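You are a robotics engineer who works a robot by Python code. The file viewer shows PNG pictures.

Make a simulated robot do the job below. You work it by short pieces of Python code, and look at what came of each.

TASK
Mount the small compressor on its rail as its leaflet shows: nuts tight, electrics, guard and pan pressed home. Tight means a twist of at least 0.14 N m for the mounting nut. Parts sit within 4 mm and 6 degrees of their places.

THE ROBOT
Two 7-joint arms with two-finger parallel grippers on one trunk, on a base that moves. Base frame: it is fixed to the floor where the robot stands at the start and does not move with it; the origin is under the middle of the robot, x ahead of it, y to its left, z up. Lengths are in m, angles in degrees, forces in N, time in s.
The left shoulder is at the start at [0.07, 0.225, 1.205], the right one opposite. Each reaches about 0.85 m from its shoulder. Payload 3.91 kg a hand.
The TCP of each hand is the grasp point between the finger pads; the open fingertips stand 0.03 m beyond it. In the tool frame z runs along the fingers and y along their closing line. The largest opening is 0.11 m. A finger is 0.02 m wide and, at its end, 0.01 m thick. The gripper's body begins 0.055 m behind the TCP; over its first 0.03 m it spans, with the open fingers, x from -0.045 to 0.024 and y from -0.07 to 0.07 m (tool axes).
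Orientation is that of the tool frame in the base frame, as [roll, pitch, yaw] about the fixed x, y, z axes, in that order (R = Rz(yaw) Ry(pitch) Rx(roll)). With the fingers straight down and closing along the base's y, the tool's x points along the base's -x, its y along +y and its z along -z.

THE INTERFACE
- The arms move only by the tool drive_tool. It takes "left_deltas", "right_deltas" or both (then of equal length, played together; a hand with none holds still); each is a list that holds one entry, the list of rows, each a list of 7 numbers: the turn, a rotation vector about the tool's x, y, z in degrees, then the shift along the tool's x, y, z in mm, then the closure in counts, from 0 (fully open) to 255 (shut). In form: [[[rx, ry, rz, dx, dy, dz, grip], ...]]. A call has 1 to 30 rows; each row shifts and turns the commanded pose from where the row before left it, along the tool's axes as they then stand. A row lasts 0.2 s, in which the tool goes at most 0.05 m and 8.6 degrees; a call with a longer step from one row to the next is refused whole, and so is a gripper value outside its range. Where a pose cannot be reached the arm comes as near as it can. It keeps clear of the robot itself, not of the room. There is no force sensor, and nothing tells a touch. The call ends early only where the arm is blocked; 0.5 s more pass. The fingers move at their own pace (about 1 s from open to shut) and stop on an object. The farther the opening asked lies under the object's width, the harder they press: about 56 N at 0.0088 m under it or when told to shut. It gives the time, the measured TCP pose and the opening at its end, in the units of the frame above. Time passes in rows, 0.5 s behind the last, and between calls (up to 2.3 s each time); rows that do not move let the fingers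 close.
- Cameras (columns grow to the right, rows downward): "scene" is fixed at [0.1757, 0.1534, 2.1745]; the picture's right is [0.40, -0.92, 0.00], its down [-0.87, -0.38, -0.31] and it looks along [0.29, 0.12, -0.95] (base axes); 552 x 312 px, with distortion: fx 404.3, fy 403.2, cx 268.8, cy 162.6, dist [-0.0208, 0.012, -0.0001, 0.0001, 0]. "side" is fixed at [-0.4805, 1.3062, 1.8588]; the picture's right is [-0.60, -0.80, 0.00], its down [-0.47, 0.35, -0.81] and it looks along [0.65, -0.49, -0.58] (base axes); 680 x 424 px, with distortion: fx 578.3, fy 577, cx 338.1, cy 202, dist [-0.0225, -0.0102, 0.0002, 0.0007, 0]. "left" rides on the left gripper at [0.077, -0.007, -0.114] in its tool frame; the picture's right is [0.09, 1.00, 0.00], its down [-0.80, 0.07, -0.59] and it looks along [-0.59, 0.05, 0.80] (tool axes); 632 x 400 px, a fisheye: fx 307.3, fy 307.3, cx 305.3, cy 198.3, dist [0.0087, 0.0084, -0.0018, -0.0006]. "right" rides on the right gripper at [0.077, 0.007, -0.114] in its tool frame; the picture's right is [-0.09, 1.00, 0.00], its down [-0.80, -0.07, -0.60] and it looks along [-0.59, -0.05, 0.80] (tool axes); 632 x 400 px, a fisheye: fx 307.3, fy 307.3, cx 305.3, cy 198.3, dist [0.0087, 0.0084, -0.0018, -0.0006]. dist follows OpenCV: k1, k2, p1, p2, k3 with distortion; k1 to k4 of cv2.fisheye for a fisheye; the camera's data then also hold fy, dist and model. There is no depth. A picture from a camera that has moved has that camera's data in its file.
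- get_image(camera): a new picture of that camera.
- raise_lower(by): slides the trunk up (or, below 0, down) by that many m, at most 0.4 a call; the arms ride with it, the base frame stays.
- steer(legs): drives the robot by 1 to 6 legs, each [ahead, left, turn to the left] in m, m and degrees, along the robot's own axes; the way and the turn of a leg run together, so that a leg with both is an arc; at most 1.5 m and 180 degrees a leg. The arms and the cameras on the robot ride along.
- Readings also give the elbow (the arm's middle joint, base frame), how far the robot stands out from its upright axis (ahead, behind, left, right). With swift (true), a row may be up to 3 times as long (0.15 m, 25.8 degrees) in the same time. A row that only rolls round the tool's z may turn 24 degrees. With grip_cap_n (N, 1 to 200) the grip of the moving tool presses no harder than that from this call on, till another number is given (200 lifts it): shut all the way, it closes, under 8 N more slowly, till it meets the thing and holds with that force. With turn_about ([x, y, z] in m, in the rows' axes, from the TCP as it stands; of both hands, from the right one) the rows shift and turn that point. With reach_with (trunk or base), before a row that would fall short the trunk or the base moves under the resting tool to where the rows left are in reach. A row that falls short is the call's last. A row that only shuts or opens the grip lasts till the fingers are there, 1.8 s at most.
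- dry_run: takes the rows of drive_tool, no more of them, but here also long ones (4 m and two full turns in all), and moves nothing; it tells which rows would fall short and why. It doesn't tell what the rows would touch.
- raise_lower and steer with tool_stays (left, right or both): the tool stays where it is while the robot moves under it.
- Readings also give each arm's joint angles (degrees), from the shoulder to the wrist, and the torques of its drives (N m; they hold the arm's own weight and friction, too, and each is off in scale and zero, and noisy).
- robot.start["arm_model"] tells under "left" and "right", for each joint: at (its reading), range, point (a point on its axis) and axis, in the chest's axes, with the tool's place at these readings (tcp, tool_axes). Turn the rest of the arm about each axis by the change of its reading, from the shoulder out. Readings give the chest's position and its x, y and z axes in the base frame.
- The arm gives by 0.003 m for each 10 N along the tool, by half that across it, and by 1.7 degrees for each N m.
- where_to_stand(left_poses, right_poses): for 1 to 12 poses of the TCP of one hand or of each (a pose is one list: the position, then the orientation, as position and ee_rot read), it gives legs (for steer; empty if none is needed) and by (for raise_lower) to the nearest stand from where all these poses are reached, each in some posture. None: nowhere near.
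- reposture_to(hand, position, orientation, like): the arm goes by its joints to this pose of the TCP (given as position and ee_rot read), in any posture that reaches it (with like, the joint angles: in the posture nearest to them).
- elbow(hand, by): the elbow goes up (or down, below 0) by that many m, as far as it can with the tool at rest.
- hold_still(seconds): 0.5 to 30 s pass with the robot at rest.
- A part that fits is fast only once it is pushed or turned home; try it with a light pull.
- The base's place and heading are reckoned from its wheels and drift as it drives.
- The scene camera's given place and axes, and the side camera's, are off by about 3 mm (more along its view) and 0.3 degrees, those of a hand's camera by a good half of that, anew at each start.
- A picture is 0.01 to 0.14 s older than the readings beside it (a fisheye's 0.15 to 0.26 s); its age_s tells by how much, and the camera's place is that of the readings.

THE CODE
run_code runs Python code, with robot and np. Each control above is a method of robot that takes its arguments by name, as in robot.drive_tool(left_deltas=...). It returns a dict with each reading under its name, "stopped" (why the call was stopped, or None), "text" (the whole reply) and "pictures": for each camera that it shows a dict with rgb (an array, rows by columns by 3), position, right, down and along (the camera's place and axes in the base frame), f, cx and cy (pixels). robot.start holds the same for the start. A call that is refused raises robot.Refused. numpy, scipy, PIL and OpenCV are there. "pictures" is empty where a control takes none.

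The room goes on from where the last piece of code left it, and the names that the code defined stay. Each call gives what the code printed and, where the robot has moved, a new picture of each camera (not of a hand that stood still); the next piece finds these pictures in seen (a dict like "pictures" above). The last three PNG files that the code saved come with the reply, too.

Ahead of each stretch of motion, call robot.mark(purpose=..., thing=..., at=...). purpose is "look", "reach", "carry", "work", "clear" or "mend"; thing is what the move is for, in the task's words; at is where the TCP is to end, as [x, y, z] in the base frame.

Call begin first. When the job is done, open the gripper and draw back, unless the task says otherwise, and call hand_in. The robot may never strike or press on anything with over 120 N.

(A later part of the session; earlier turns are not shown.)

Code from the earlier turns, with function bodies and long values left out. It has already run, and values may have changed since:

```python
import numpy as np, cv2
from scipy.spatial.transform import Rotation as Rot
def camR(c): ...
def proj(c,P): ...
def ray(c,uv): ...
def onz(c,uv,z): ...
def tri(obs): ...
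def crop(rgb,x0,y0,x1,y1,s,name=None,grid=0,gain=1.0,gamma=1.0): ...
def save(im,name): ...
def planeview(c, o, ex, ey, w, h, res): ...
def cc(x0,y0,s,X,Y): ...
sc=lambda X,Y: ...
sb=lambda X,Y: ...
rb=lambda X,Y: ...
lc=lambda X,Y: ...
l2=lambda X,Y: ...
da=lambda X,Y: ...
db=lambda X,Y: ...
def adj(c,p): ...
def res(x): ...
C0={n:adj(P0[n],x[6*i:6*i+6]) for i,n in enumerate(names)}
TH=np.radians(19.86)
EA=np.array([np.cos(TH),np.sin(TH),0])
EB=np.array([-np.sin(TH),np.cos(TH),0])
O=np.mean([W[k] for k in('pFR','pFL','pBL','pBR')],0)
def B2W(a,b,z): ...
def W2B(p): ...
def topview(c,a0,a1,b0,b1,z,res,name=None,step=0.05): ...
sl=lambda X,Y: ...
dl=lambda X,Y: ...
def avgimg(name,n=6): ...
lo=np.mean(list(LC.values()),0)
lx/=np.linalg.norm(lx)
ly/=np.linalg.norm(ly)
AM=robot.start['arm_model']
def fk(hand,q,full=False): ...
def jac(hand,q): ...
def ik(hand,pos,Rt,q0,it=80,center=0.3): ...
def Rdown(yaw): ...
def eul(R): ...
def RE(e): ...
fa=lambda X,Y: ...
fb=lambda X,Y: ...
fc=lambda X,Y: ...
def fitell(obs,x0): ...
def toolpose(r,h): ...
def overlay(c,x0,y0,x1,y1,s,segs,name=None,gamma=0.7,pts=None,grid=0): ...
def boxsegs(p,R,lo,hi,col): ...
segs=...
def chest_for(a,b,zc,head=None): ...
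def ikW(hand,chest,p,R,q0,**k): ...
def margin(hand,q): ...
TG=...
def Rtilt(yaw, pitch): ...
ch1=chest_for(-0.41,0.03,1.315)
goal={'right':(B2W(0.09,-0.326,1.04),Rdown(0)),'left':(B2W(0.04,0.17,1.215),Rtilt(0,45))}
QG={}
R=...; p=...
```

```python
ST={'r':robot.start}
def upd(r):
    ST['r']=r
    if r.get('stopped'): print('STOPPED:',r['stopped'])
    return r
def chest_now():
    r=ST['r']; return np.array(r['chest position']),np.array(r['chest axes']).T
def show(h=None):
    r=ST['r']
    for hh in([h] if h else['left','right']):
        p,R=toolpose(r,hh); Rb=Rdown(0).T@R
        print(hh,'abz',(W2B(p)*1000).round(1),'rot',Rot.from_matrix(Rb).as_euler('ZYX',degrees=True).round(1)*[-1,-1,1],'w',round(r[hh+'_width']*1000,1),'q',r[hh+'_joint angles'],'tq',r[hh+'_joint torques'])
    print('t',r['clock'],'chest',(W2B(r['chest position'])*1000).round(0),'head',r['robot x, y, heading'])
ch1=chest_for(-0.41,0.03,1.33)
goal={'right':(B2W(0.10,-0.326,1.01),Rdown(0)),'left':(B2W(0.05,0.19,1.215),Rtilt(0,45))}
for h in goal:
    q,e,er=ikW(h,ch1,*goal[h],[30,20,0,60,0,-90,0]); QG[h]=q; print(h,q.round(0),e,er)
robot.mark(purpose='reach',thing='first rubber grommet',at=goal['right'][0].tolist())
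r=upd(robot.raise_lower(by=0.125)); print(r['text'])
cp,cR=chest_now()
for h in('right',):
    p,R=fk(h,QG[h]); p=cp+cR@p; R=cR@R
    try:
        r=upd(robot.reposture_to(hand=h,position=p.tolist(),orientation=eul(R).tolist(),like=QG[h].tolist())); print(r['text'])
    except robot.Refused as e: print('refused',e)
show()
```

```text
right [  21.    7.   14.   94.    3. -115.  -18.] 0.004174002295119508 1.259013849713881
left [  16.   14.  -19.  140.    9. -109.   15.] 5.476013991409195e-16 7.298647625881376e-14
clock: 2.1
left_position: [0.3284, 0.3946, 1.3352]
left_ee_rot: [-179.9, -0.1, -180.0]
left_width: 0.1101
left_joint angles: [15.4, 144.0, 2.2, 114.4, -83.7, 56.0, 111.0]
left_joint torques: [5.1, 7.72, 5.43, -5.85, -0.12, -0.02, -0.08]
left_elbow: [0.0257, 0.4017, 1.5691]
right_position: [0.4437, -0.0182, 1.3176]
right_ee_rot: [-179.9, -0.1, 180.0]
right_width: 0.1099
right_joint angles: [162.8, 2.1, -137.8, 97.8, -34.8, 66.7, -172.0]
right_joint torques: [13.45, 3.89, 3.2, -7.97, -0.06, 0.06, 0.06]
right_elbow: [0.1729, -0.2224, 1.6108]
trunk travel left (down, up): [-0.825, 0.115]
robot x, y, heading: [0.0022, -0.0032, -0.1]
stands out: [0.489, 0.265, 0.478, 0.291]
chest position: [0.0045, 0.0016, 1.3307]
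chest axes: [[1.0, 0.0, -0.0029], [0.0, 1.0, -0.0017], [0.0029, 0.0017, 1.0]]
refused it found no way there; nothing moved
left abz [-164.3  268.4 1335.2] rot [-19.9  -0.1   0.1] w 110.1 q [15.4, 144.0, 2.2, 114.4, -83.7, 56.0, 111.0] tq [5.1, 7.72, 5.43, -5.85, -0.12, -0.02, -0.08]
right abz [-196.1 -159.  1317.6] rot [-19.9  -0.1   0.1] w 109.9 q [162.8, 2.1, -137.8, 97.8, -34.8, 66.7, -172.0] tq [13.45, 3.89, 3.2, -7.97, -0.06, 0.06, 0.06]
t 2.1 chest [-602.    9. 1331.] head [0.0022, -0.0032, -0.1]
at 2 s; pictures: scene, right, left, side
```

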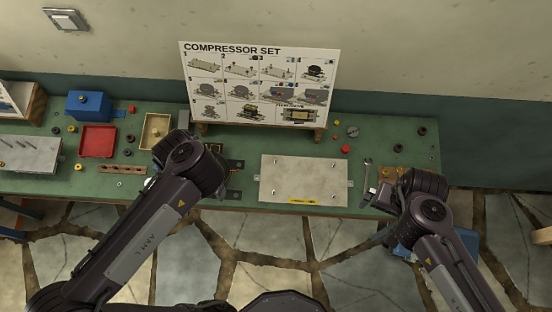

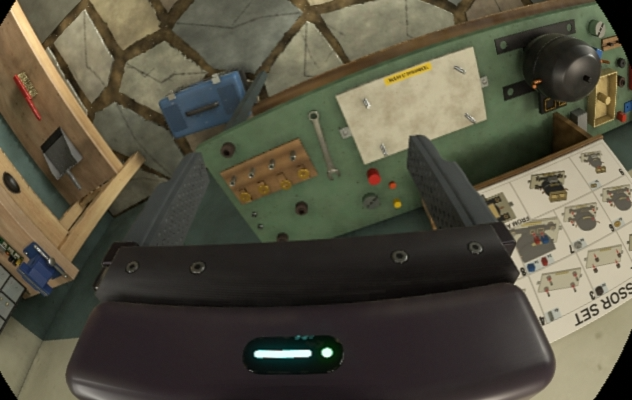

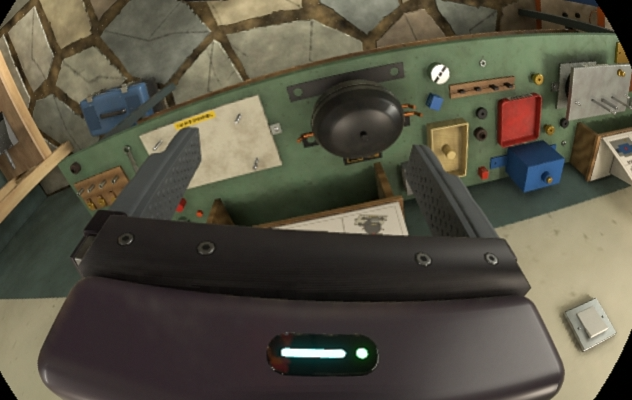

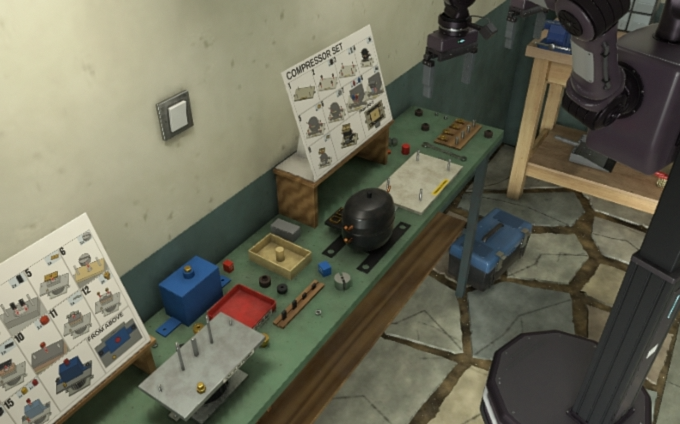

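```python
P1=seen.copy()
from scipy.optimize import minimize
goal['right']=(B2W(0.11,-0.326,1.00),Rdown(0))
QG['right'],e,er=ikW('right',ch1,*goal['right'],[30,20,0,60,0,-90,0]); print(QG['right'].round(0),e,er)
def segdev(h,qa,qb,n=9):
    P=np.array([fk(h,qa+(qb-qa)*t)[0] for t in np.linspace(0,1,n)])
    d=P[-1]-P[0]; t=np.clip((P-P[0])@d/(d@d+1e-9),0,1)
    dev=np.linalg.norm(P-P[0]-np.outer(t,d),axis=1).max(); sink=min(P[0,2],P[-1,2])-P[:,2].min()
    return dev,sink,np.linalg.norm(np.diff(P,axis=0),axis=1).sum(),P
q0=np.array(ST['r']['right_joint angles']); q1=QG['right']
def cost(q):
    a=segdev('right',q0,q); b=segdev('right',q,q1)
    return a[2]+b[2]+5*max(0,a[0]-0.1)+5*max(0,b[0]-0.1)+10*max(0,a[1]-0.01)+10*max(0,b[1]-0.01)+1e-5*np.sum((q-(q0+q1)/2)**2)
rg=np.array(AM['right']['range'])
o=minimize(cost,[90,60,-60,90,-20,-20,-95],method='Powell',bounds=[(a+8,b-8) for a,b in rg],options=dict(maxfev=1500)); qm=o.x; print(qm.round(0),o.fun)
cp,cR=chest_now()
for qa,qb in((q0,qm),(qm,q1)):
    d=segdev('right',qa,qb); print(d[:3]); print(np.array([W2B(cp+cR@p) for p in d[3]]).round(3))
print(fk('right',qm)[1].round(2))
ql=np.array(ST['r']['left_joint angles']); d=segdev('left',ql,QG['left']); print(d[:3])
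save(planeview(P1['right'],lo,lx,ly,0.43,0.31,0.0003),'b.png')
crop(P1['side'],385,95,505,180,10,'a.png',grid=10)
```

```text
[  22.    7.   13.   91.    3. -114.  -18.] 4.1910000110727263e-16 4.8756261523851096e-14
[ 117.   50. -108.  101.  -13.  -20.  -95.] 1.1156888517979626
(np.float64(0.09992198001866955), np.float64(0.010000301198142113), np.float64(0.3597571406017369))
[[-0.2   -0.161  1.32 ]
 [-0.168 -0.146  1.31 ]
 [-0.136 -0.134  1.31 ]
 [-0.104 -0.129  1.318]
 [-0.074 -0.136  1.333]
 [-0.045 -0.158  1.352]
 [-0.021 -0.198  1.37 ]
 [-0.005 -0.254  1.384]
 [-0.    -0.324  1.391]]
(np.float64(0.08965592770696174), np.float64(0.0), np.float64(0.7076270128142801))
[[-0.    -0.324  1.391]
 [ 0.016 -0.284  1.424]
 [ 0.022 -0.273  1.448]
 [ 0.022 -0.296  1.453]
 [ 0.015 -0.347  1.425]
 [-0.005 -0.413  1.356]
 [-0.049 -0.472  1.249]
 [-0.126 -0.505  1.122]
 [-0.235 -0.503  1.   ]]
[[-0.11  0.42  0.9 ]
 [ 0.44 -0.79  0.43]
 [ 0.89  0.44 -0.1 ]]
(np.float64(0.1366871079782552), np.float64(0.0), np.float64(0.4981544255045001))
at 2 s; pictures: b.png, a.png
```

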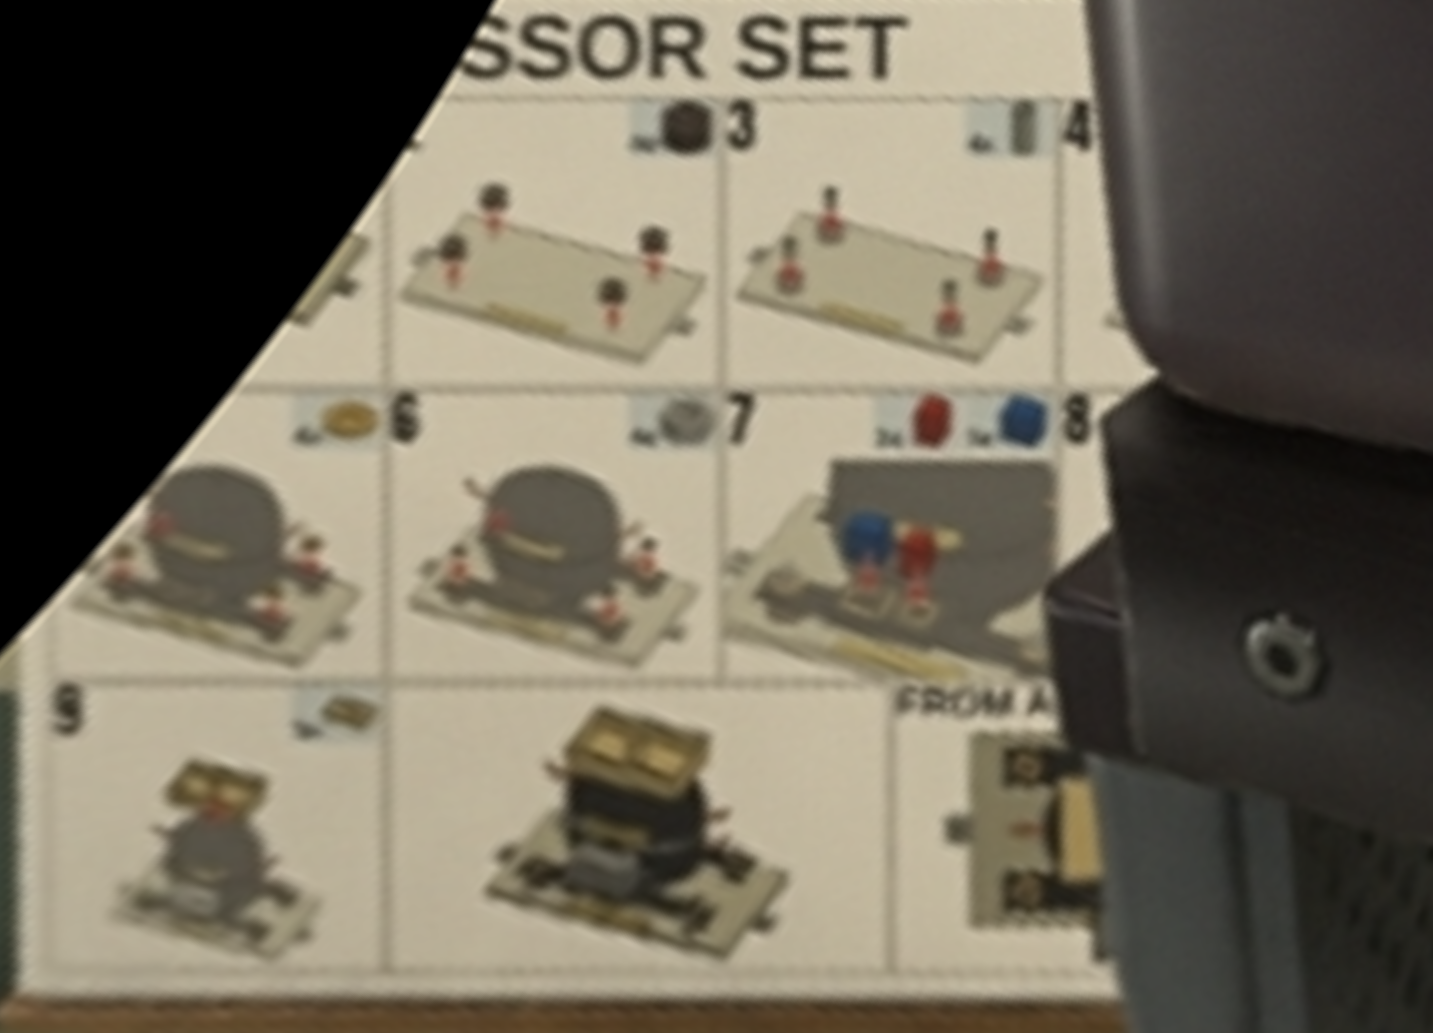

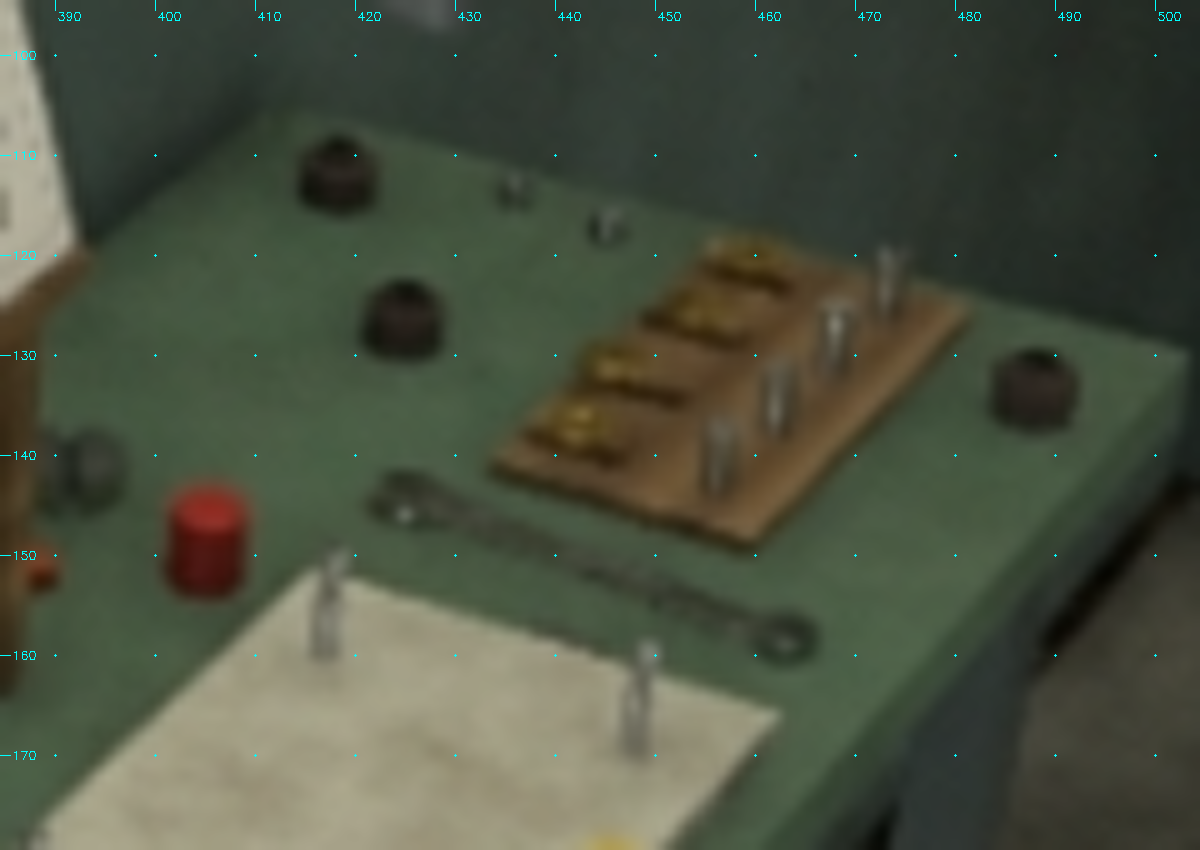

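```python
def repost(h,q):
    cp,cR=chest_now(); p,R=fk(h,q); p=cp+cR@p; R=cR@R
    return upd(robot.reposture_to(hand=h,position=p.tolist(),orientation=eul(R).tolist(),like=np.asarray(q).tolist()))
robot.mark(purpose='reach',thing='first rubber grommet',at=goal['right'][0].tolist())
try:
    repost('right',qm); show('right')
    repost('right',QG['right']); show('right')
except robot.Refused as e: print('refused',e)
```

```text
right abz [-2.0000e-01 -3.2350e+02  1.3913e+03] rot [-96.2 -63.2 -76.8] w 109.9 q [115.2, 50.7, -104.5, 101.8, -14.8, -20.4, -96.4] tq [18.5, -1.45, 14.38, -2.17, 1.63, -0.23, 0.13]
t 5.3 chest [-603.    7. 1330.] head [0.0022, -0.0032, -0.1]
refused it found no way there; nothing moved
at 5 s; pictures: scene, right, side
```

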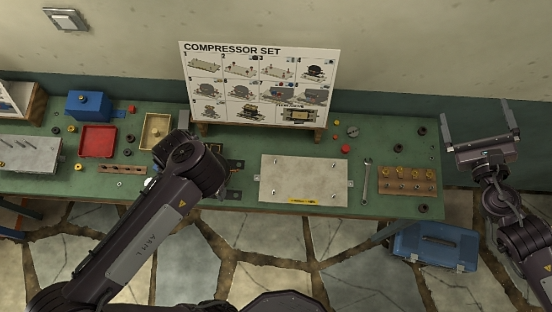

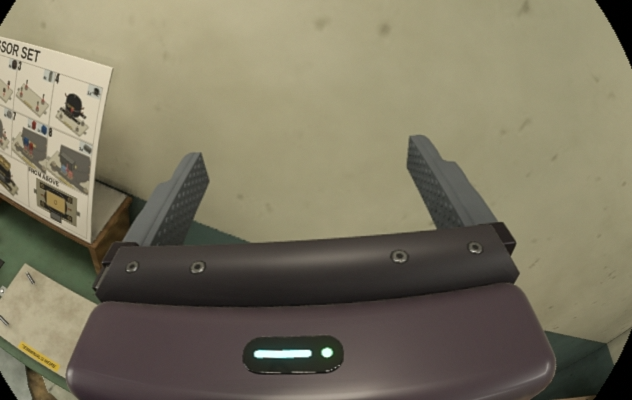

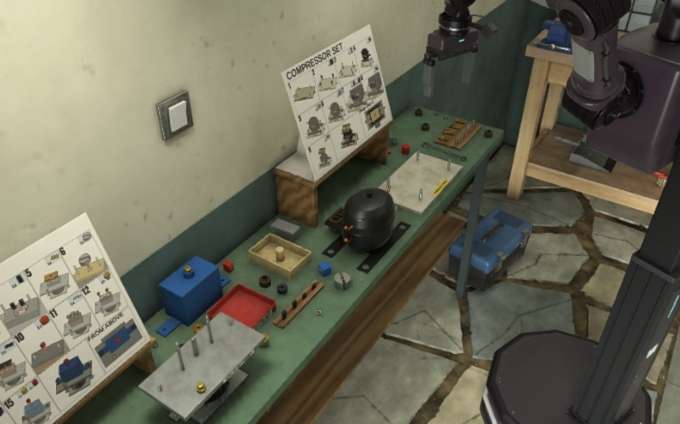

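```python
P2=seen.copy()
goal['right']=(B2W(0.12,-0.326,1.00),Rtilt(0,12))
QG['right'],e,er=ikW('right',ch1,*goal['right'],[30,25,0,80,-10,-90,0],center=0.05); print(QG['right'].round(0),e,er)
print(segdev('right',np.array(ST['r']['right_joint angles']),QG['right'])[:3])
try:
    repost('right',QG['right']); show('right')
except robot.Refused as e: print('refused',e)
```

```text
[  19.   -0.   22.   98.  -11. -104.  -11.] 1.5700924586837752e-16 2.548502529591172e-14
(np.float64(0.09949497094954596), np.float64(0.0), np.float64(0.7400194818833414))
refused it found no way there; nothing moved
at 5 s; pictures: scene, side
```

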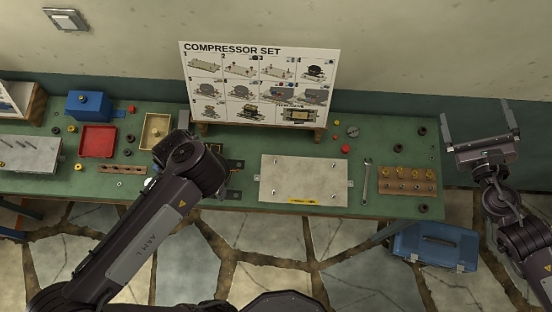

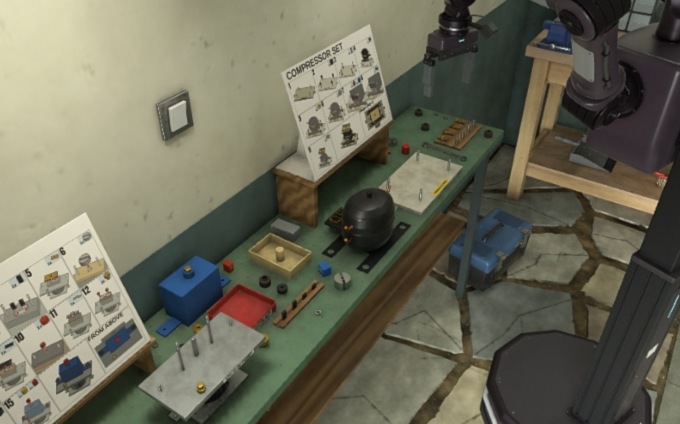

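```python
lib3=r'''
from scipy.spatial.transform import Slerp
CMD={}; GR={'left':0,'right':0}
def sync(h): CMD[h]=toolpose(ST['r'],h)
def cnt(wmm): return float(np.clip(round(255*(1-wmm/110.)),0,255))
def seg(a,b,v=0.04,w=7.5,n=None,ease=True):
    # poses from a to b (without a), eased at both ends
    d=np.linalg.norm(b[0]-a[0]); rv=Rot.from_matrix(a[1].T@b[1]).as_rotvec(); ang=np.degrees(np.linalg.norm(rv))
    m=max(d/v,ang/w)
    if n is None: n=max(1,int(np.ceil(m+(1 if ease and m>1 else 0)-1e-9)))
    wts=np.ones(n)
    if ease and n>2: wts[0]=wts[-1]=0.5
    ts=np.cumsum(wts)/wts.sum()
    return [(a[0]+(b[0]-a[0])*t,a[1]@Rot.from_rotvec(rv*t).as_matrix()) for t in ts]
def spline(way,v=0.04,w=7.5,rad=0.03):
    # flowing path through the poses, with rounded corners
    dense=[way[0]]
    for a,b in zip(way[:-1],way[1:]):
        d=np.linalg.norm(b[0]-a[0]); ang=np.degrees(Rot.from_matrix(a[1].T@b[1]).magnitude())
        dense+=seg(a,b,n=max(1,int(max(d/v,ang/w)*40)),ease=False)
    Pp=np.array([d[0] for d in dense]); Q=Rot.from_matrix([d[1] for d in dense]).as_quat()
    for i in range(1,len(Q)):
        if Q[i]@Q[i-1]<0: Q[i]*=-1
    k=max(1,int(rad/v*40)); X=np.c_[Pp,Q]; X=np.r_[np.repeat(X[:1],2*k,0),X,np.repeat(X[-1:],2*k,0)]
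    X=np.array([np.convolve(X[:,j],np.ones(2*k+1)/(2*k+1),'valid') for j in range(7)]).T
    n=int(np.ceil((len(X)-1)/40)); idx=np.round(np.linspace(0,len(X)-1,n+1)).astype(int)[1:]
    return [(X[i,:3],Rot.from_quat(X[i,3:]).as_matrix()) for i in idx]
def mkrows(h,poses,grips=None):
    p,R=CMD[h]; rows=[]
    if grips is None: grips=GR[h]
    if np.isscalar(grips): grips=[grips]*len(poses)
    for (p2,R2),g in zip(poses,grips):
        rows.append([float(x) for x in np.r_[np.degrees(Rot.from_matrix(R.T@R2).as_rotvec()),R.T@(p2-p)*1000,g]]); p,R=p2,R2
    return rows
def drive(paths,dry=False,quiet=False,**kw):
    # paths: hand -> (poses, grips)
    n=max(len(v[0]) for v in paths.values()); full={}
    for h,(ps,g) in paths.items():
        g=GR[h] if g is None else g
        g=[g]*len(ps) if np.isscalar(g) else list(g)
        full[h]=(list(ps)+[ps[-1]]*(n-len(ps)),g+[g[-1]]*(n-len(ps)))
    if dry:
        st=max(1,-(-n//30)); ix=list(range(n-1,-1,-st))[::-1]
        r=robot.dry_run(**{h+'_deltas':[mkrows(h,[ps[i] for i in ix],[g[i] for i in ix])] for h,(ps,g) in full.items()}); print('dry:',r['text']); return r
    for i in range(0,n,30):
        r=upd(robot.drive_tool(**{h+'_deltas':[mkrows(h,ps[i:i+30],g[i:i+30])] for h,(ps,g) in full.items()},**kw))
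        for h,(ps,g) in full.items():
            CMD[h]=ps[i:i+30][-1]; GR[h]=g[i:i+30][-1]
        if r.get('stopped'):
            print(r['text'])
            for h in full: sync(h)
            raise RuntimeError('stopped')
    if not quiet:
        for h in full:
            p,R=toolpose(r,h); e=p-CMD[h][0]
            print(h,'abz',(W2B(p)*1000).round(1),'err',(np.array([e@EA,e@EB,e[2]])*1000).round(1),np.degrees(Rot.from_matrix(CMD[h][1].T@R).as_rotvec()).round(2),'w',round(r[h+'_width']*1000,1),'q',np.round(r[h+'_joint angles']).astype(int).tolist(),'tq',r[h+'_joint torques'])
    return r
def follow(h,poses,q0=None,chest=None,center=0.1):
    chest=chest or chest_now(); q=np.array(ST['r'][h+'_joint angles'] if q0 is None else q0,float); out=[]
    for p,R in poses:
        q,e,er=ikW(h,chest,p,R,q,it=14,center=center); out.append(np.r_[q,e*1000,er])
    return np.array(out)
'''
exec(lib3)
sync('left'); sync('right')
cp,cR=chest_now(); p,R=fk('right',QG['right']); tgt=(cp+cR@p,cR@R)
path=seg(CMD['right'],tgt); print(len(path))
print(follow('right',path).round(0))
drive({'right':(path,None)},dry=True)
```

```text
20
[[ 114.   52. -105.  102.  -14.  -17. -100.    0.    0.]
 [ 114.   55. -106.  102.  -14.  -11. -108.    0.    0.]
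 [ 114.   58. -108.  103.  -14.   -4. -115.    0.    0.]
 [ 114.   60. -109.  102.  -15.    2. -123.    0.    0.]
 [ 114.   62. -110.  102.  -18.    8. -130.    0.    0.]
 [ 114.   63. -112.  100.  -20.   13. -138.    0.    0.]
 [ 115.   64. -113.   99.  -23.   17. -145.    0.    0.]
 [ 116.   64. -115.   98.  -27.   21. -153.    0.    0.]
 [ 117.   64. -117.   97.  -30.   24. -161.    0.    0.]
 [ 118.   63. -120.   95.  -34.   26. -169.    0.    0.]
 [ 124.   60. -131.   95.  -32.   28. -172.    0.    2.]
 [ 133.   54. -147.   95.  -23.   32. -172.   11.    2.]
 [ 134.   52. -147.   95.  -24.   32. -172.   47.    8.]
 [ 135.   49. -147.   95.  -25.   32. -172.   81.   13.]
 [ 136.   47. -147.   96.  -26.   32. -172.  114.   18.]
 [ 136.   45. -147.   96.  -27.   32. -172.  146.   22.]
 [ 137.   43. -147.   98.  -28.   30. -172.  177.   27.]
 [ 137.   41. -147.   99.  -28.   29. -172.  205.   32.]
 [ 137.   39. -147.  101.  -29.   26. -172.  231.   36.]
 [ 137.   37. -147.  102.  -29.   25. -172.  243.   38.]]
dry: right hand would fall short: row 12, 13, 14, 15, 16, 17, 18, 19, 20 (row 12: joint 3, 7 at its end (1 is at the shoulder); short by 0.01 m and 3.0 degrees; another posture of the arm reaches the last pose; with reach_with the robot looks for a place from which the rows are in reach)
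at 5 s; pictures: scene, side
```

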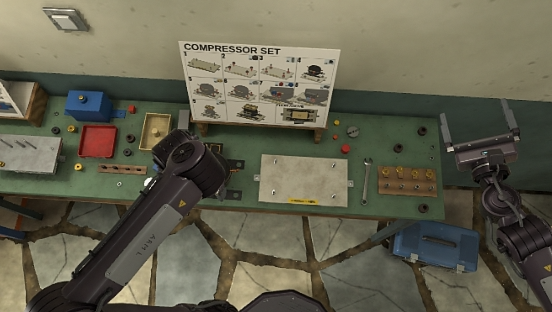

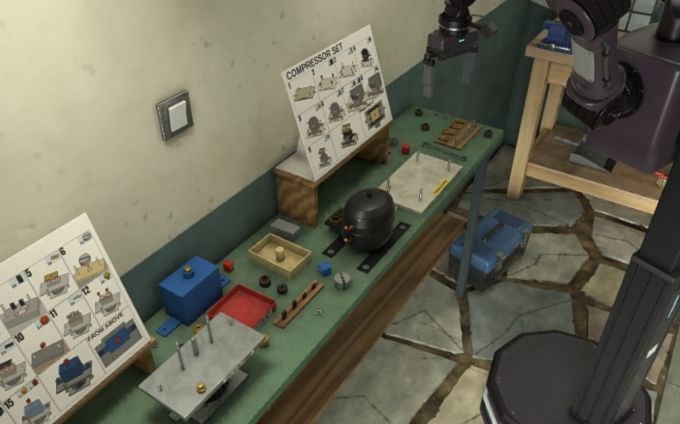

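```python
def segdev2(h,qa,qb,n=9):
    P=np.array([fk(h,qa+(qb-qa)*t)[0] for t in np.linspace(0,1,n)])
    dev=np.linalg.norm(P-np.linspace(P[0],P[-1],n),axis=1).max(); sink=min(P[0,2],P[-1,2])-P[:,2].min()
    return dev,sink,np.linalg.norm(np.diff(P,axis=0),axis=1).sum(),P
print(segdev2('right',q0,qm)[:3],segdev2('right',qm,QG['right'])[:3],segdev2('left',ql,QG['left'])[:3])
goal['right']=(B2W(0.12,-0.326,0.99),Rdown(0))
QG['right'],e,er=ikW('right',ch1,*goal['right'],[30,20,0,60,0,-90,0]); print(QG['right'].round(0))
qa=np.array(ST['r']['right_joint angles']); q1=QG['right']
def cost(q):
    a=segdev2('right',qa,q); b=segdev2('right',q,q1)
    return a[2]+b[2]+5*max(0,a[0]-0.1)+5*max(0,b[0]-0.08)+10*max(0,a[1]-0.01)+10*max(0,b[1]-0.01)+2e-5*np.sum((q-(qa*0.35+q1*0.65))**2)
o=minimize(cost,[50,40,-25,100,-10,-55,-50],method='Powell',bounds=[(a+8,b-8) for a,b in rg],options=dict(maxfev=1500)); qm2=o.x; print(qm2.round(0),o.fun)
for a_,b_ in((qa,qm2),(qm2,q1)):
    d=segdev2('right',a_,b_); print(d[:3]); print(np.array([W2B(cp+cR@p) for p in d[3]]).round(3))
```

```text
(np.float64(0.11204177874124366), np.float64(0.010000301198142113), np.float64(0.3597571406017369)) (np.float64(0.30455217360211595), np.float64(0.0), np.float64(0.7541728816789883)) (np.float64(0.16611997700032324), np.float64(0.0), np.float64(0.4981544255045001))
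[  23.    7.   13.   88.    2. -112.  -17.]
[  50.   34.  -45.  100.  -11. -100.  -45.] 0.5535018927528728
(np.float64(0.0800549065955166), np.float64(0.0), np.float64(0.26981162860728164))
[[-0.004 -0.326  1.394]
 [ 0.006 -0.324  1.388]
 [ 0.012 -0.328  1.379]
 [ 0.012 -0.338  1.365]
 [ 0.007 -0.355  1.344]
 [-0.005 -0.376  1.317]
 [-0.024 -0.4    1.282]
 [-0.053 -0.425  1.241]
 [-0.091 -0.446  1.196]]
(np.float64(0.05627597705009903), np.float64(0.0), np.float64(0.26429671160362184))
[[-0.091 -0.446  1.196]
 [-0.094 -0.455  1.19 ]
 [-0.101 -0.466  1.179]
 [-0.112 -0.478  1.161]
 [-0.126 -0.49   1.136]
 [-0.145 -0.5    1.106]
 [-0.167 -0.507  1.07 ]
 [-0.195 -0.51   1.031]
 [-0.227 -0.507  0.989]]
at 5 s; pictures: none, as the robot has not moved
```

```python
def steer_to(a,b,head=None,**kw):
    head=np.degrees(TH) if head is None else head
    x,y,hd=ST['r']['robot x, y, heading']; t=B2W(a,b,0)[:2]-[x,y]; h=np.radians(hd)
    d=np.array([[np.cos(h),np.sin(h)],[-np.sin(h),np.cos(h)]])@t; th=np.radians(head-hd)
    V=np.eye(2) if abs(th)<1e-4 else np.array([[np.sin(th),np.cos(th)-1],[1-np.cos(th),np.sin(th)]])/th
    u=np.linalg.solve(V,d); r=upd(robot.steer(legs=[[float(u[0]),float(u[1]),float(head-hd)]],**kw)); sync('left'); sync('right'); return r
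robot.mark(purpose='reach',thing='first rubber grommet',at=goal['right'][0].tolist())
repost('right',qm2); repost('right',QG['right']); show('right')
steer_to(-0.41,0.03); show(); print(ST['r']['stands out'])
```

```text
Traceback (most recent call last):
  File "code20", line 9, in <module>
    repost('right',qm2); repost('right',QG['right']); show('right')
                         ~~~~~~^^^^^^^^^^^^^^^^^^^^^
  File "code16", line 4, in repost
    return upd(robot.reposture_to(hand=h,position=p.tolist(),orientation=eul(R).tolist(),like=np.asarray(q).tolist()))
               ~~~~~~~~~~~~~~~~~~^^^^^^^^^^^^^^^^^^^^^^^^^^^^^^^^^^^^^^^^^^^^^^^^^^^^^^^^^^^^^^^^^^^^^^^^^^^^^^^^^^^^
Refused: it found no way there; nothing moved
at 8 s; pictures: scene, right, side
```

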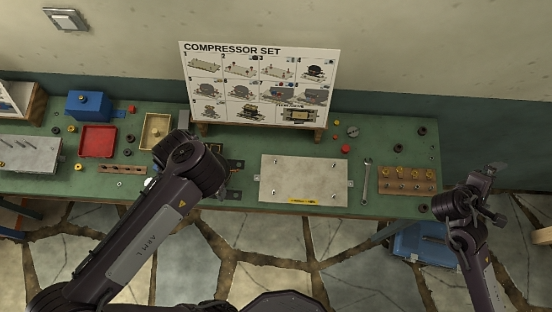

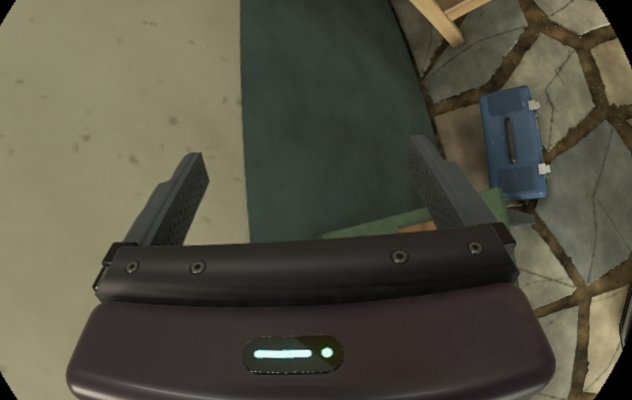

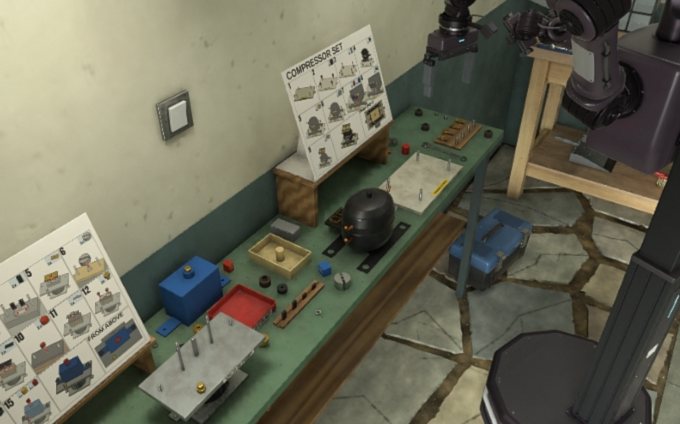

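```python
show('right'); sync('right')
cp,cR=chest_now()
def rel(a,b,z,R):
    p=ch1[1].T@(B2W(a,b,z)-ch1[0]); return (cp+cR@p,cR@ch1[1].T@R)
for tg in[(0.12,-0.326,0.99,Rdown(0)),(0.12,-0.326,0.99,Rtilt(0,20)),(0.12,-0.326,0.99,Rdown(60))]:
    path=spline([CMD['right'],rel(*tg),rel(tg[0],tg[1],0.87,tg[3])],rad=0.01)
    f=follow('right',path); print(len(path)); print(f[-8:].round(0))
    drive({'right':(path,None)},dry=True)
```

```text
right abz [ -90.6 -445.  1194.9] rot [ 48.  -30.6  54.2] w 109.9 q [50.2, 34.8, -45.5, 100.8, -8.8, -100.4, -46.4] tq [18.72, 2.23, 11.54, 5.15, 0.74, 0.17, 0.03]
t 8.0 chest [-602.    8. 1330.] head [0.0022, -0.0032, -0.1]
17
[[  28.   21.  -14.   92.   19. -114.  -34.    0.    0.]
 [  26.   19.  -10.   90.   21. -114.  -33.    0.    0.]
 [  25.   17.   -5.   89.   23. -114.  -33.    0.    0.]
 [  24.   14.   -0.   88.   25. -113.  -33.    0.    0.]
 [  22.   12.    4.   86.   27. -111.  -34.    0.    0.]
 [  21.   10.    5.   82.   27. -105.  -35.    0.    0.]
 [  20.    7.    7.   77.   27.  -99.  -36.    0.    0.]
 [  20.    6.    9.   72.   26.  -94.  -37.    0.    0.]]
dry: right hand would fall short: row 8, 9, 10, 11, 12, 13 (row 8: the arm would meet the robot's body; short by 0.009 m and 4.0 degrees; another posture of the arm reaches the last pose; with reach_with the robot looks for a place from which the rows are in reach)
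17
[[  18.   18.   -7.  102.   20. -100.  -36.    0.    0.]
 [  16.   14.   -2.  102.   23.  -99.  -37.    0.    0.]
 [  14.    9.    4.  102.   24.  -98.  -38.    0.    0.]
 [  13.    5.   10.  101.   26.  -96.  -40.    0.    0.]
 [  13.    0.   15.  100.   27.  -94.  -42.    0.    0.]
 [  12.   -4.   18.   96.   26.  -87.  -45.    0.    0.]
 [  12.   -7.   22.   91.   24.  -81.  -47.    0.    0.]
 [  13.   -9.   26.   87.   22.  -76.  -48.    0.    0.]]
dry: every row is in reach
13
[[  25.   16.   -7.   98.    0. -108.  -67.    0.    0.]
 [  23.   13.   -1.   96.    1. -109.  -70.    0.    0.]
 [  23.   10.    5.   93.    2. -110.  -73.    0.    0.]
 [  23.    8.   10.   90.    3. -111.  -76.    0.    0.]
 [  22.    7.   13.   86.    3. -109.  -78.    0.    0.]
 [  20.    6.   13.   83.    3. -104.  -78.    0.    0.]
 [  19.    6.   14.   78.    3.  -98.  -78.    0.    0.]
 [  19.    5.   14.   74.    3.  -94.  -78.    0.    0.]]
dry: every row is in reach
at 8 s; pictures: scene, side
```

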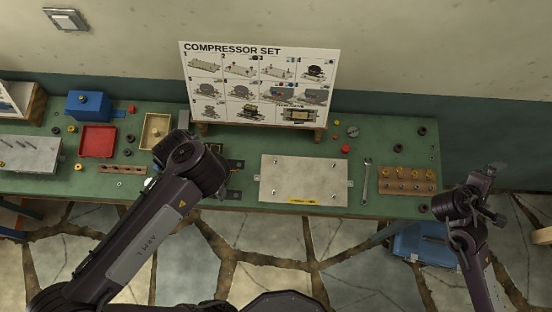

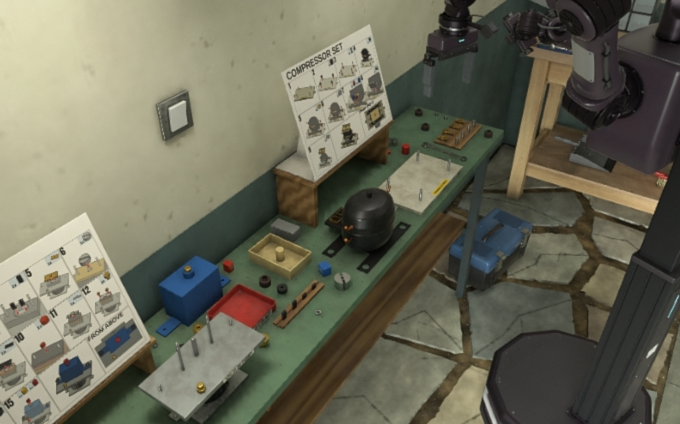

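```python
for n,c,uv in[('side',C0['side'],(305,424)),('side',C0['side'],(420,290)),('scene',C0['scene'],(150,206.5)),('left',C0['left'],lc(640,70)),('right',C0['right'],rb(700,88))]:
    print(n,[W2B(onz(c,uv,z))[0].round(3) for z in(0.0,0.1,0.2,0.3,0.4,0.5)])
ch1=chest_for(-0.37,0.02,1.39)
for h in TG:
    for k,(a,b) in TG[h].items():
        for z in(0.873,0.955):
            q,e,er=ikW(h,ch1,B2W(a,b,z),Rdown(0),[30,20,0,60,0,-90,0],it=50)
            print('  ',h,k,z,q.round(0),round(e*1000,1),round(er,1),end='')
        print()
```

```text
side [np.float64(0.137), np.float64(0.097), np.float64(0.056), np.float64(0.016), np.float64(-0.025), np.float64(-0.065)]
side [np.float64(0.102), np.float64(0.064), np.float64(0.025), np.float64(-0.013), np.float64(-0.052), np.float64(-0.091)]
scene [np.float64(0.038), np.float64(0.019), np.float64(-0.001), np.float64(-0.021), np.float64(-0.04), np.float64(-0.06)]
left [np.float64(0.071), np.float64(0.048), np.float64(0.024), np.float64(0.001), np.float64(-0.022), np.float64(-0.046)]
right [np.float64(0.077), np.float64(0.05), np.float64(0.024), np.float64(-0.003), np.float64(-0.029), np.float64(-0.056)]
   right G1 0.873 [ 15.   5.  15.  71.  -9. -86.  -7.] 0.0 0.0   right G1 0.955 [ 15.   4.  16.  84.  -4. -99. -12.] 0.0 0.0
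   right G2 0.873 [ 39.  16.  15.  32. -10. -74. -12.] 0.0 0.0   right G2 0.955 [ 35.  14.  19.  53. -11. -90. -12.] 0.0 0.0
   right G3 0.873 [-10.  -8.  43. 101. -16. -88. -29.] 0.0 0.0   right G3 0.955 [ -10.   -8.   40.  114.    1. -102.  -41.] 0.0 0.0
   right S1 0.873 [-12.  -3.  15. 101.  -5. -88. -10.] 0.0 0.0   right S1 0.955 [ -12.   -1.   12.  113.    5. -102.  -17.] 0.0 0.0
   right S4 0.873 [  0.   1.  39.  88. -16. -89. -23.] 0.0 0.0   right S4 0.955 [   1.   -0.   39.  101.   -6. -102.  -32.] 0.0 0.0
   right N1 0.873 [ 25.  15.  24.  52. -15. -81. -14.] 0.0 0.0   right N1 0.955 [ 24.  13.  28.  68. -13. -95. -18.] 0.0 0.0
   right FR 0.873 [-19.   8. -23. 108.   7. -87.  18.] 0.0 0.0   right FR 0.955 [ -18.   10.  -25.  121.    8. -100.   19.] 0.0 0.0
   right BR 0.873 [ -1.   0. -17.  90.   5. -89.  13.] 0.0 0.0   right BR 0.955 [   0.    2.  -19.  102.    8. -102.   11.] 0.0 0.0
   right FL 0.873 [  2.  -3. -53.  86.  11. -89.  42.] 0.0 0.0   right FL 0.955 [   4.   -2.  -54.   98.   10. -102.   44.] 0.0 0.0
   right BL 0.873 [ 14. -12. -40.  67.   5. -85.  36.] 0.0 0.0   right BL 0.955 [ 15. -11. -42.  80.  12. -99.  32.] 0.0 0.0
   left G4 0.873 [ 35.  30.  30.  27. -14. -72. -28.] 0.0 0.0   left G4 0.955 [ 30.  26.  37.  50. -19. -89. -25.] 0.0 0.0
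   left N3 0.873 [  7.  16.  59.  68. -25. -85. -35.] 0.0 0.0   left N3 0.955 [ 10.  13.  61.  83. -19. -99. -43.] 0.0 0.0
   left blue 0.873 [  4.   5.  42.  81. -18. -88. -24.] 0.0 0.0   left blue 0.955 [   6.    3.   43.   95.  -10. -101.  -33.] 0.0 0.0
   left guard 0.873 [ 32.  14.  17.  43. -11. -78. -10.] 0.0 0.0   left guard 0.955 [ 30.  11.  20.  61. -11. -93. -12.] 0.0 0.0
   left pan 0.873 [ 27.  20.  27.  46. -16. -79. -18.] 0.0 0.0   left pan 0.955 [ 26.  16.  32.  63. -15. -94. -20.] 0.0 0.0
   left red 0.873 [ 54.  34.  20.   2.   0. -62. -36.] 81.5 3.4   left red 0.955 [ 62.  35.  16.   3.  -0. -69. -36.] 45.5 2.1
   left FL 0.873 [-15.   9. -31. 105.   8. -87.  24.] 0.0 0.0   left FL 0.955 [ -14.   11.  -32.  118.    8. -101.   26.] 0.0 0.0
   left BL 0.873 [  1.  -1. -23.  87.   6. -89.  17.] 0.0 0.0   left BL 0.955 [   2.    1.  -25.  100.    9. -102.   16.] 0.0 0.0
   left mid 0.873 [ -7.   8. -51.  99.  11. -89.  40.] 0.0 0.0   left mid 0.955 [  -5.    9.  -51.  112.    8. -102.   44.] 0.0 0.0
at 8 s; pictures: none, as the robot has not moved
```

```python
robot.mark(purpose='reach',thing='first rubber grommet',at=B2W(0.138,-0.326,0.96).tolist())
upd(robot.raise_lower(by=0.07))
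steer_to(-0.37,0.02); show(); print(ST['r']['stands out'])
ch=chest_now(); ql=np.array(ST['r']['left_joint angles'])
for tg in[(0.09,0.60,0.97,0),(0.0,0.55,1.05,20),(0.03,0.56,1.08,30)]:
    q,e,er=ikW('left',ch,B2W(*tg[:3]),Rtilt(0,tg[3]),[30,40,0,60,-20,-80,0]); d=segdev2('left',ql,q); print(tg,q.round(0),d[:3])
    print(np.array([W2B(ch[0]+ch[1]@p) for p in d[3]]).round(3).T)
```

```text
STOPPED: stopped in leg 1: the robot was blocked (the scanner: something stands in an arm's way); the commanded pose is now the measured one
left abz [ -62.3  387.6 1406. ] rot [-3.7 -0.1  0.1] w 110.1 q [15.6, 144.0, 2.1, 114.4, -83.9, 56.1, 110.8] tq [4.88, 7.11, 5.23, -5.61, -0.03, -0.11, -0.05]
right abz [ 205.4 -276.3 1266. ] rot [ 63.7 -30.7  54.1] w 109.5 q [49.9, 34.7, -44.8, 100.8, -10.3, -100.8, -45.3] tq [19.07, 1.18, 11.49, 6.46, 0.63, 0.53, 0.04]
t 16.7 chest [-411.   16. 1400.] head [0.1803, 0.0766, 16.4]
[0.706, 0.265, 0.476, 0.464]
(0.09, 0.6, 0.97, 0) [ 29.  31.  41.  47. -40. -88.  -5.] (np.float64(0.3740421239365187), np.float64(0.0), np.float64(1.0141954128279638))
[[-0.066  0.021  0.093  0.138  0.157  0.155  0.142  0.121  0.09 ]
 [ 0.385  0.417  0.465  0.541  0.637  0.724  0.762  0.721  0.6  ]
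 [ 1.408  1.438  1.482  1.514  1.501  1.422  1.282  1.116  0.97 ]]
(0.0, 0.55, 1.05, 20) [  25.   -1.   72.  101.  -30. -102.  -39.] (np.float64(0.4040673943750681), np.float64(0.0), np.float64(1.0535544603995675))
[[-0.066  0.02   0.093  0.133  0.136  0.113  0.08   0.044 -0.   ]
 [ 0.385  0.376  0.368  0.399  0.485  0.599  0.681  0.67   0.55 ]
 [ 1.408  1.417  1.469  1.542  1.585  1.548  1.414  1.224  1.05 ]]
(0.03, 0.56, 1.08, 30) [  35.   -2.   79.  100.  -35. -100.  -42.] (np.float64(0.4185064963952039), np.float64(0.0), np.float64(1.0972597702072027))
[[-0.066  0.018  0.086  0.114  0.105  0.077  0.053  0.042  0.03 ]
 [ 0.385  0.374  0.367  0.402  0.495  0.616  0.7    0.687  0.56 ]
 [ 1.408  1.428  1.494  1.581  1.632  1.595  1.457  1.26   1.08 ]]
at 17 s; pictures: scene, right, left, side
```

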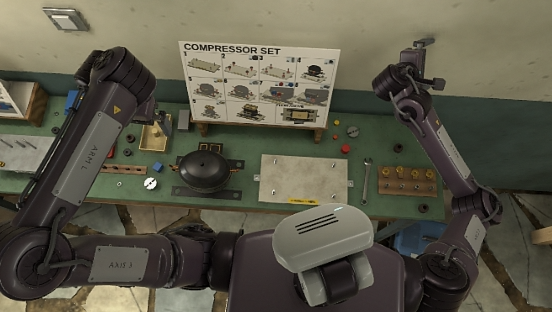

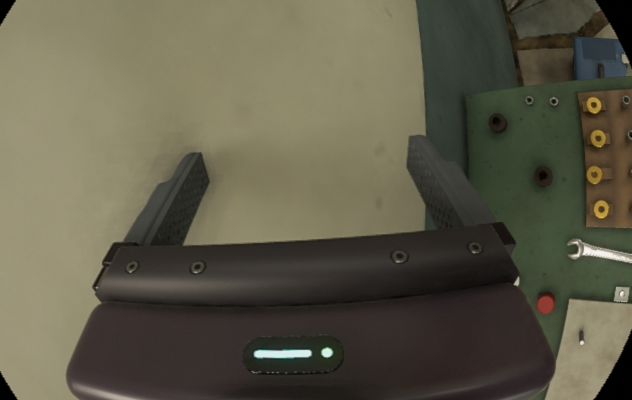

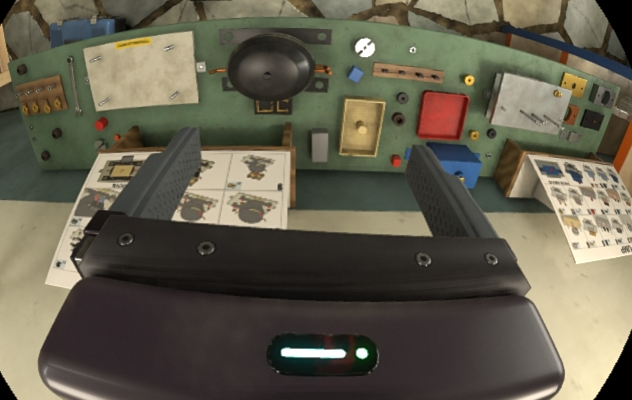

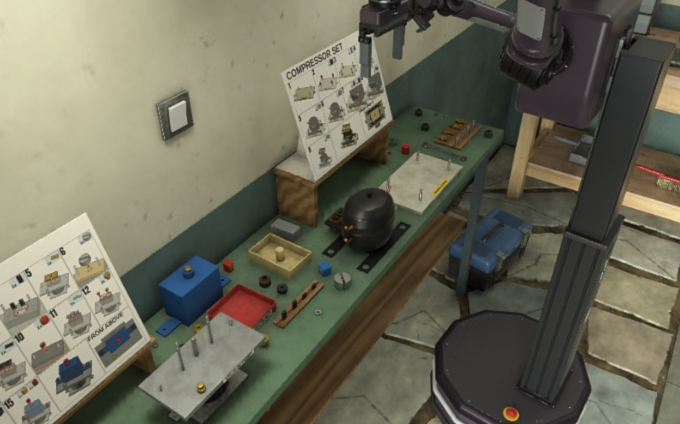

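```python
P3=seen.copy()
lib4=r'''
def boxpts(lo,hi,step=0.008):
    g=[np.linspace(lo[i],hi[i],max(2,int(np.ceil((hi[i]-lo[i])/step))+1)) for i in range(3)]
    X=np.array(np.meshgrid(*g,indexing='ij')).reshape(3,-1).T
    m=np.zeros(len(X),bool)
    for i in range(3): m|=np.isclose(X[:,i],lo[i])|np.isclose(X[:,i],hi[i])
    return X[m]
_GP={}
XBACK=[-0.045]
def grippts(w,hand='right'):
    k=(round(w,3),hand,XBACK[0])
    if k in _GP: return _GP[k]
    d={}; h=w/2; m=lambda X:np.r_[X,X*[1,-1,1]]
    d['tip']=m(boxpts([-.01,h,0.005],[.01,h+.01,.03],0.005))
    d['finger']=m(boxpts([-.011,h,-.045],[.011,h+.016,0.005]))
    d['carr']=m(boxpts([-.033,h-.005,-.06],[.012,h+.016,-.04]))
    d['body']=boxpts([XBACK[0],-.054,-.105],[.025,.054,-.055])
    s=0.007 if hand=='right' else -0.007
    d['cam']=boxpts([.06,s-.018,-.15],[.108,s+.018,-.102],0.012)
    t=np.linspace(0,2*np.pi,16,endpoint=False)
    d['wrist']=np.concatenate([np.c_[r*np.cos(t),r*np.sin(t),np.full(16,z)] for z,r in[(-.11,.036),(-.13,.038),(-.15,.04),(-.17,.052),(-.19,.055),(-.21,.052),(-.232,.02)]])
    _GP[k]=d; return d
def sdbox(P,lo,hi):
    c=(np.array(lo)+hi)/2; q=np.abs(P-c)-(np.array(hi)-lo)/2
    return np.linalg.norm(np.maximum(q,0),axis=1)+np.minimum(q.max(1),0)
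ENV={'comp':np.array([-0.011,0.328,0.84]),'compdir':1,'pan':False}
def sdcomp(P):
    Q=(P-ENV['comp'])*[ENV['compdir'],ENV['compdir'],1]
    zs=[0.003,0.02,0.04,0.07,0.08,0.105,0.122,0.139,0.1455]; A=[.035,.056,.064,.0665,.0665,.064,.058,.041,.001]; Bq=[.045,.071,.080,.083,.083,.080,.073,.055,.001]
    th=np.arctan2(Q[:,1],Q[:,0]); r=np.hypot(Q[:,0],Q[:,1])
    prof=np.array([1/np.hypot(np.cos(th)/a,np.sin(th)/b) for a,b in zip(A,Bq)])
    best=np.full(len(Q),9.)
    for i in range(len(zs)-1):
        dr=prof[i+1]-prof[i]; dz=zs[i+1]-zs[i]
        t=np.clip(((r-prof[i])*dr+(Q[:,2]-zs[i])*dz)/(dr*dr+dz*dz),0,1)
        d=np.hypot(r-prof[i]-t*dr,Q[:,2]-zs[i]-t*dz)
        ins=(Q[:,2]>=zs[i])&(Q[:,2]<zs[i+1])&(r<prof[i]+dr*(Q[:,2]-zs[i])/dz)
        best=np.where(d<np.abs(best),np.sign(best)*d,best); best=np.where(ins,-np.abs(best),best)
    out={'shell':best,'pin':sdbox(Q,[-.005,-.005,.14],[.005,.005,.159]),
         'tubes':np.minimum(np.minimum(sdbox(Q,[-.004,-.115,.098],[.004,-.07,.12]),sdbox(Q,[-.004,.07,.098],[.004,.115,.12])),sdbox(Q,[-.004,.07,.058],[.004,.115,.08])),
         'shelf':sdbox(Q,[.05,-.043,.02],[.115,.043,.045])}
    return out
def sdenv(Pw):
    P=np.c_[(Pw-O)@EA,(Pw-O)@EB,Pw[:,2]]; d={}
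    d['wall']=0.266-P[:,0]
    d['bench']=sdbox(P,[-.108,-.477,.81],[.27,1.6,.84])
    d['stand']=np.minimum(sdbox(P,[.124,-.057,.985],[.27,.377,1.003]),np.minimum(sdbox(P,[.132,-.05,.84],[.27,-.032,1.0]),sdbox(P,[.132,.352,.84],[.27,.37,1.0])))
    t=np.array([.093,0,.287]); t/=np.linalg.norm(t); n=np.array([t[2],0,-t[0]]); Q=P-[.132,0,1.002]
    d['leaflet']=sdbox(np.c_[Q@n,Q[:,1],Q@t],[0,-.051,0],[.1,.372,.302])
    d['bluebox']=sdbox(P,[.165,.70,.84],[.245,.825,.965])
    d['stand2']=sdbox(P,[.10,.945,.84],[.27,1.4,1.3])
    d['pump']=sdbox(P,[-.06,.82,.84],[.08,1.1,.97])
    d.update(sdcomp(P)); return d
def clearance(poses,w,hand,skip=()):
    g=grippts(w,hand); names=np.concatenate([[k]*len(v) for k,v in g.items()]); X=np.concatenate(list(g.values())); res={}
    for i,(p,R) in enumerate(poses):
        for k,v in sdenv(p+X@R.T).items():
            if k in skip: continue
            j=v.argmin()
            if k not in res or v[j]<res[k][0]: res[k]=(v[j],str(names[j]),i)
    return res
def prclear(poses,w,hand,lim=0.04,**k):
    res=clearance(poses,w,hand,**k); print('clear',hand,{k:(round(v[0]*1000),v[1],v[2]) for k,v in res.items() if v[0]<lim}); return min(v[0] for v in res.values())
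'''
exec(lib4)
sync('left'); sync('right')
p,R=CMD['right']; print('right tip corners',[W2B(p+R@[x,y,0.03]).round(4)[0] for x in(-.01,.01) for y in(-.065,.065)])
print('wall from the switch',W2B(tri([(C0['scene'],(42,9.5)),(C0['side'],(156,104))])[0]))
ch=chest_now(); ql=np.array(ST['r']['left_joint angles'])
ch1=chest_for(-0.37,0.02,1.40)
qL,e,er=ikW('left',ch1,B2W(0.08,0.60,0.975),Rtilt(0,8),[30,30,30,60,-20,-80,-20]); print(qL.round(0))
def cost(x):
    qs=[ql,x,qL]; c=0
    for a_,b_ in zip(qs[:-1],qs[1:]):
        d=segdev2('left',a_,b_,7); Pb=np.array([W2B(ch[0]+ch[1]@p) for p in d[3]])
        c+=d[2]+8*max(0,d[0]-0.13)+10*max(0,d[1]-0.01)+10*max(0,Pb[:,0].max()-0.10)
    return c+1e-5*np.sum((x-(ql+qL)/2)**2)
o=minimize(cost,[30,75,15,110,-50,-30,40],method='Powell',bounds=[(a+8,b-8) for a,b in rg],options=dict(maxfev=2000)); qmL=o.x; print(qmL.round(0),o.fun)
for a_,b_ in((ql,qmL),(qmL,qL)):
    d=segdev2('left',a_,b_); print(d[:3]); print(np.array([W2B(ch[0]+ch[1]@p) for p in d[3]]).round(3).T)
    ps=[fk('left',a_+(b_-a_)*t) for t in np.linspace(0,1,12)]; prclear([(ch[0]+ch[1]@p,ch[1]@R) for p,R in ps],0.11,'left',lim=0.15)
```

```text
right tip corners [np.float64(0.2731), np.float64(0.1809), np.float64(0.2655), np.float64(0.1733)]
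wall from the switch [0.26696448 0.7180384  1.33283846]
[ 22.  17.  51.  70. -31. -91. -22.]
[  5.  59.   3.  93. -76. -81.  44.] 0.6925581260403922
(np.float64(0.09848284287744226), np.float64(0.0), np.float64(0.443361277956011))
[[-0.066 -0.022  0.02   0.056  0.083  0.098  0.1    0.089  0.067]
 [ 0.385  0.426  0.464  0.499  0.532  0.559  0.58   0.591  0.59 ]
 [ 1.408  1.384  1.357  1.326  1.292  1.252  1.208  1.16   1.113]]
clear left {'wall': (122, 'tip', 8), 'leaflet': (129, 'wrist', 11), 'tubes': (148, 'carr', 11)}
(np.float64(0.07175602347583254), np.float64(0.0), np.float64(0.1955880604881686))
[[0.067 0.083 0.092 0.096 0.095 0.091 0.086 0.08  0.074]
 [0.59  0.596 0.604 0.612 0.618 0.618 0.61  0.593 0.566]
 [1.113 1.118 1.118 1.112 1.097 1.075 1.046 1.011 0.974]]
clear left {'wall': (124, 'body', 4), 'bench': (103, 'tip', 11), 'stand': (120, 'carr', 11), 'leaflet': (126, 'wrist', 1), 'bluebox': (84, 'tip', 10), 'shell': (107, 'finger', 11), 'tubes': (85, 'finger', 11), 'shelf': (142, 'tip', 11)}
at 17 s; pictures: none, as the robot has not moved
```

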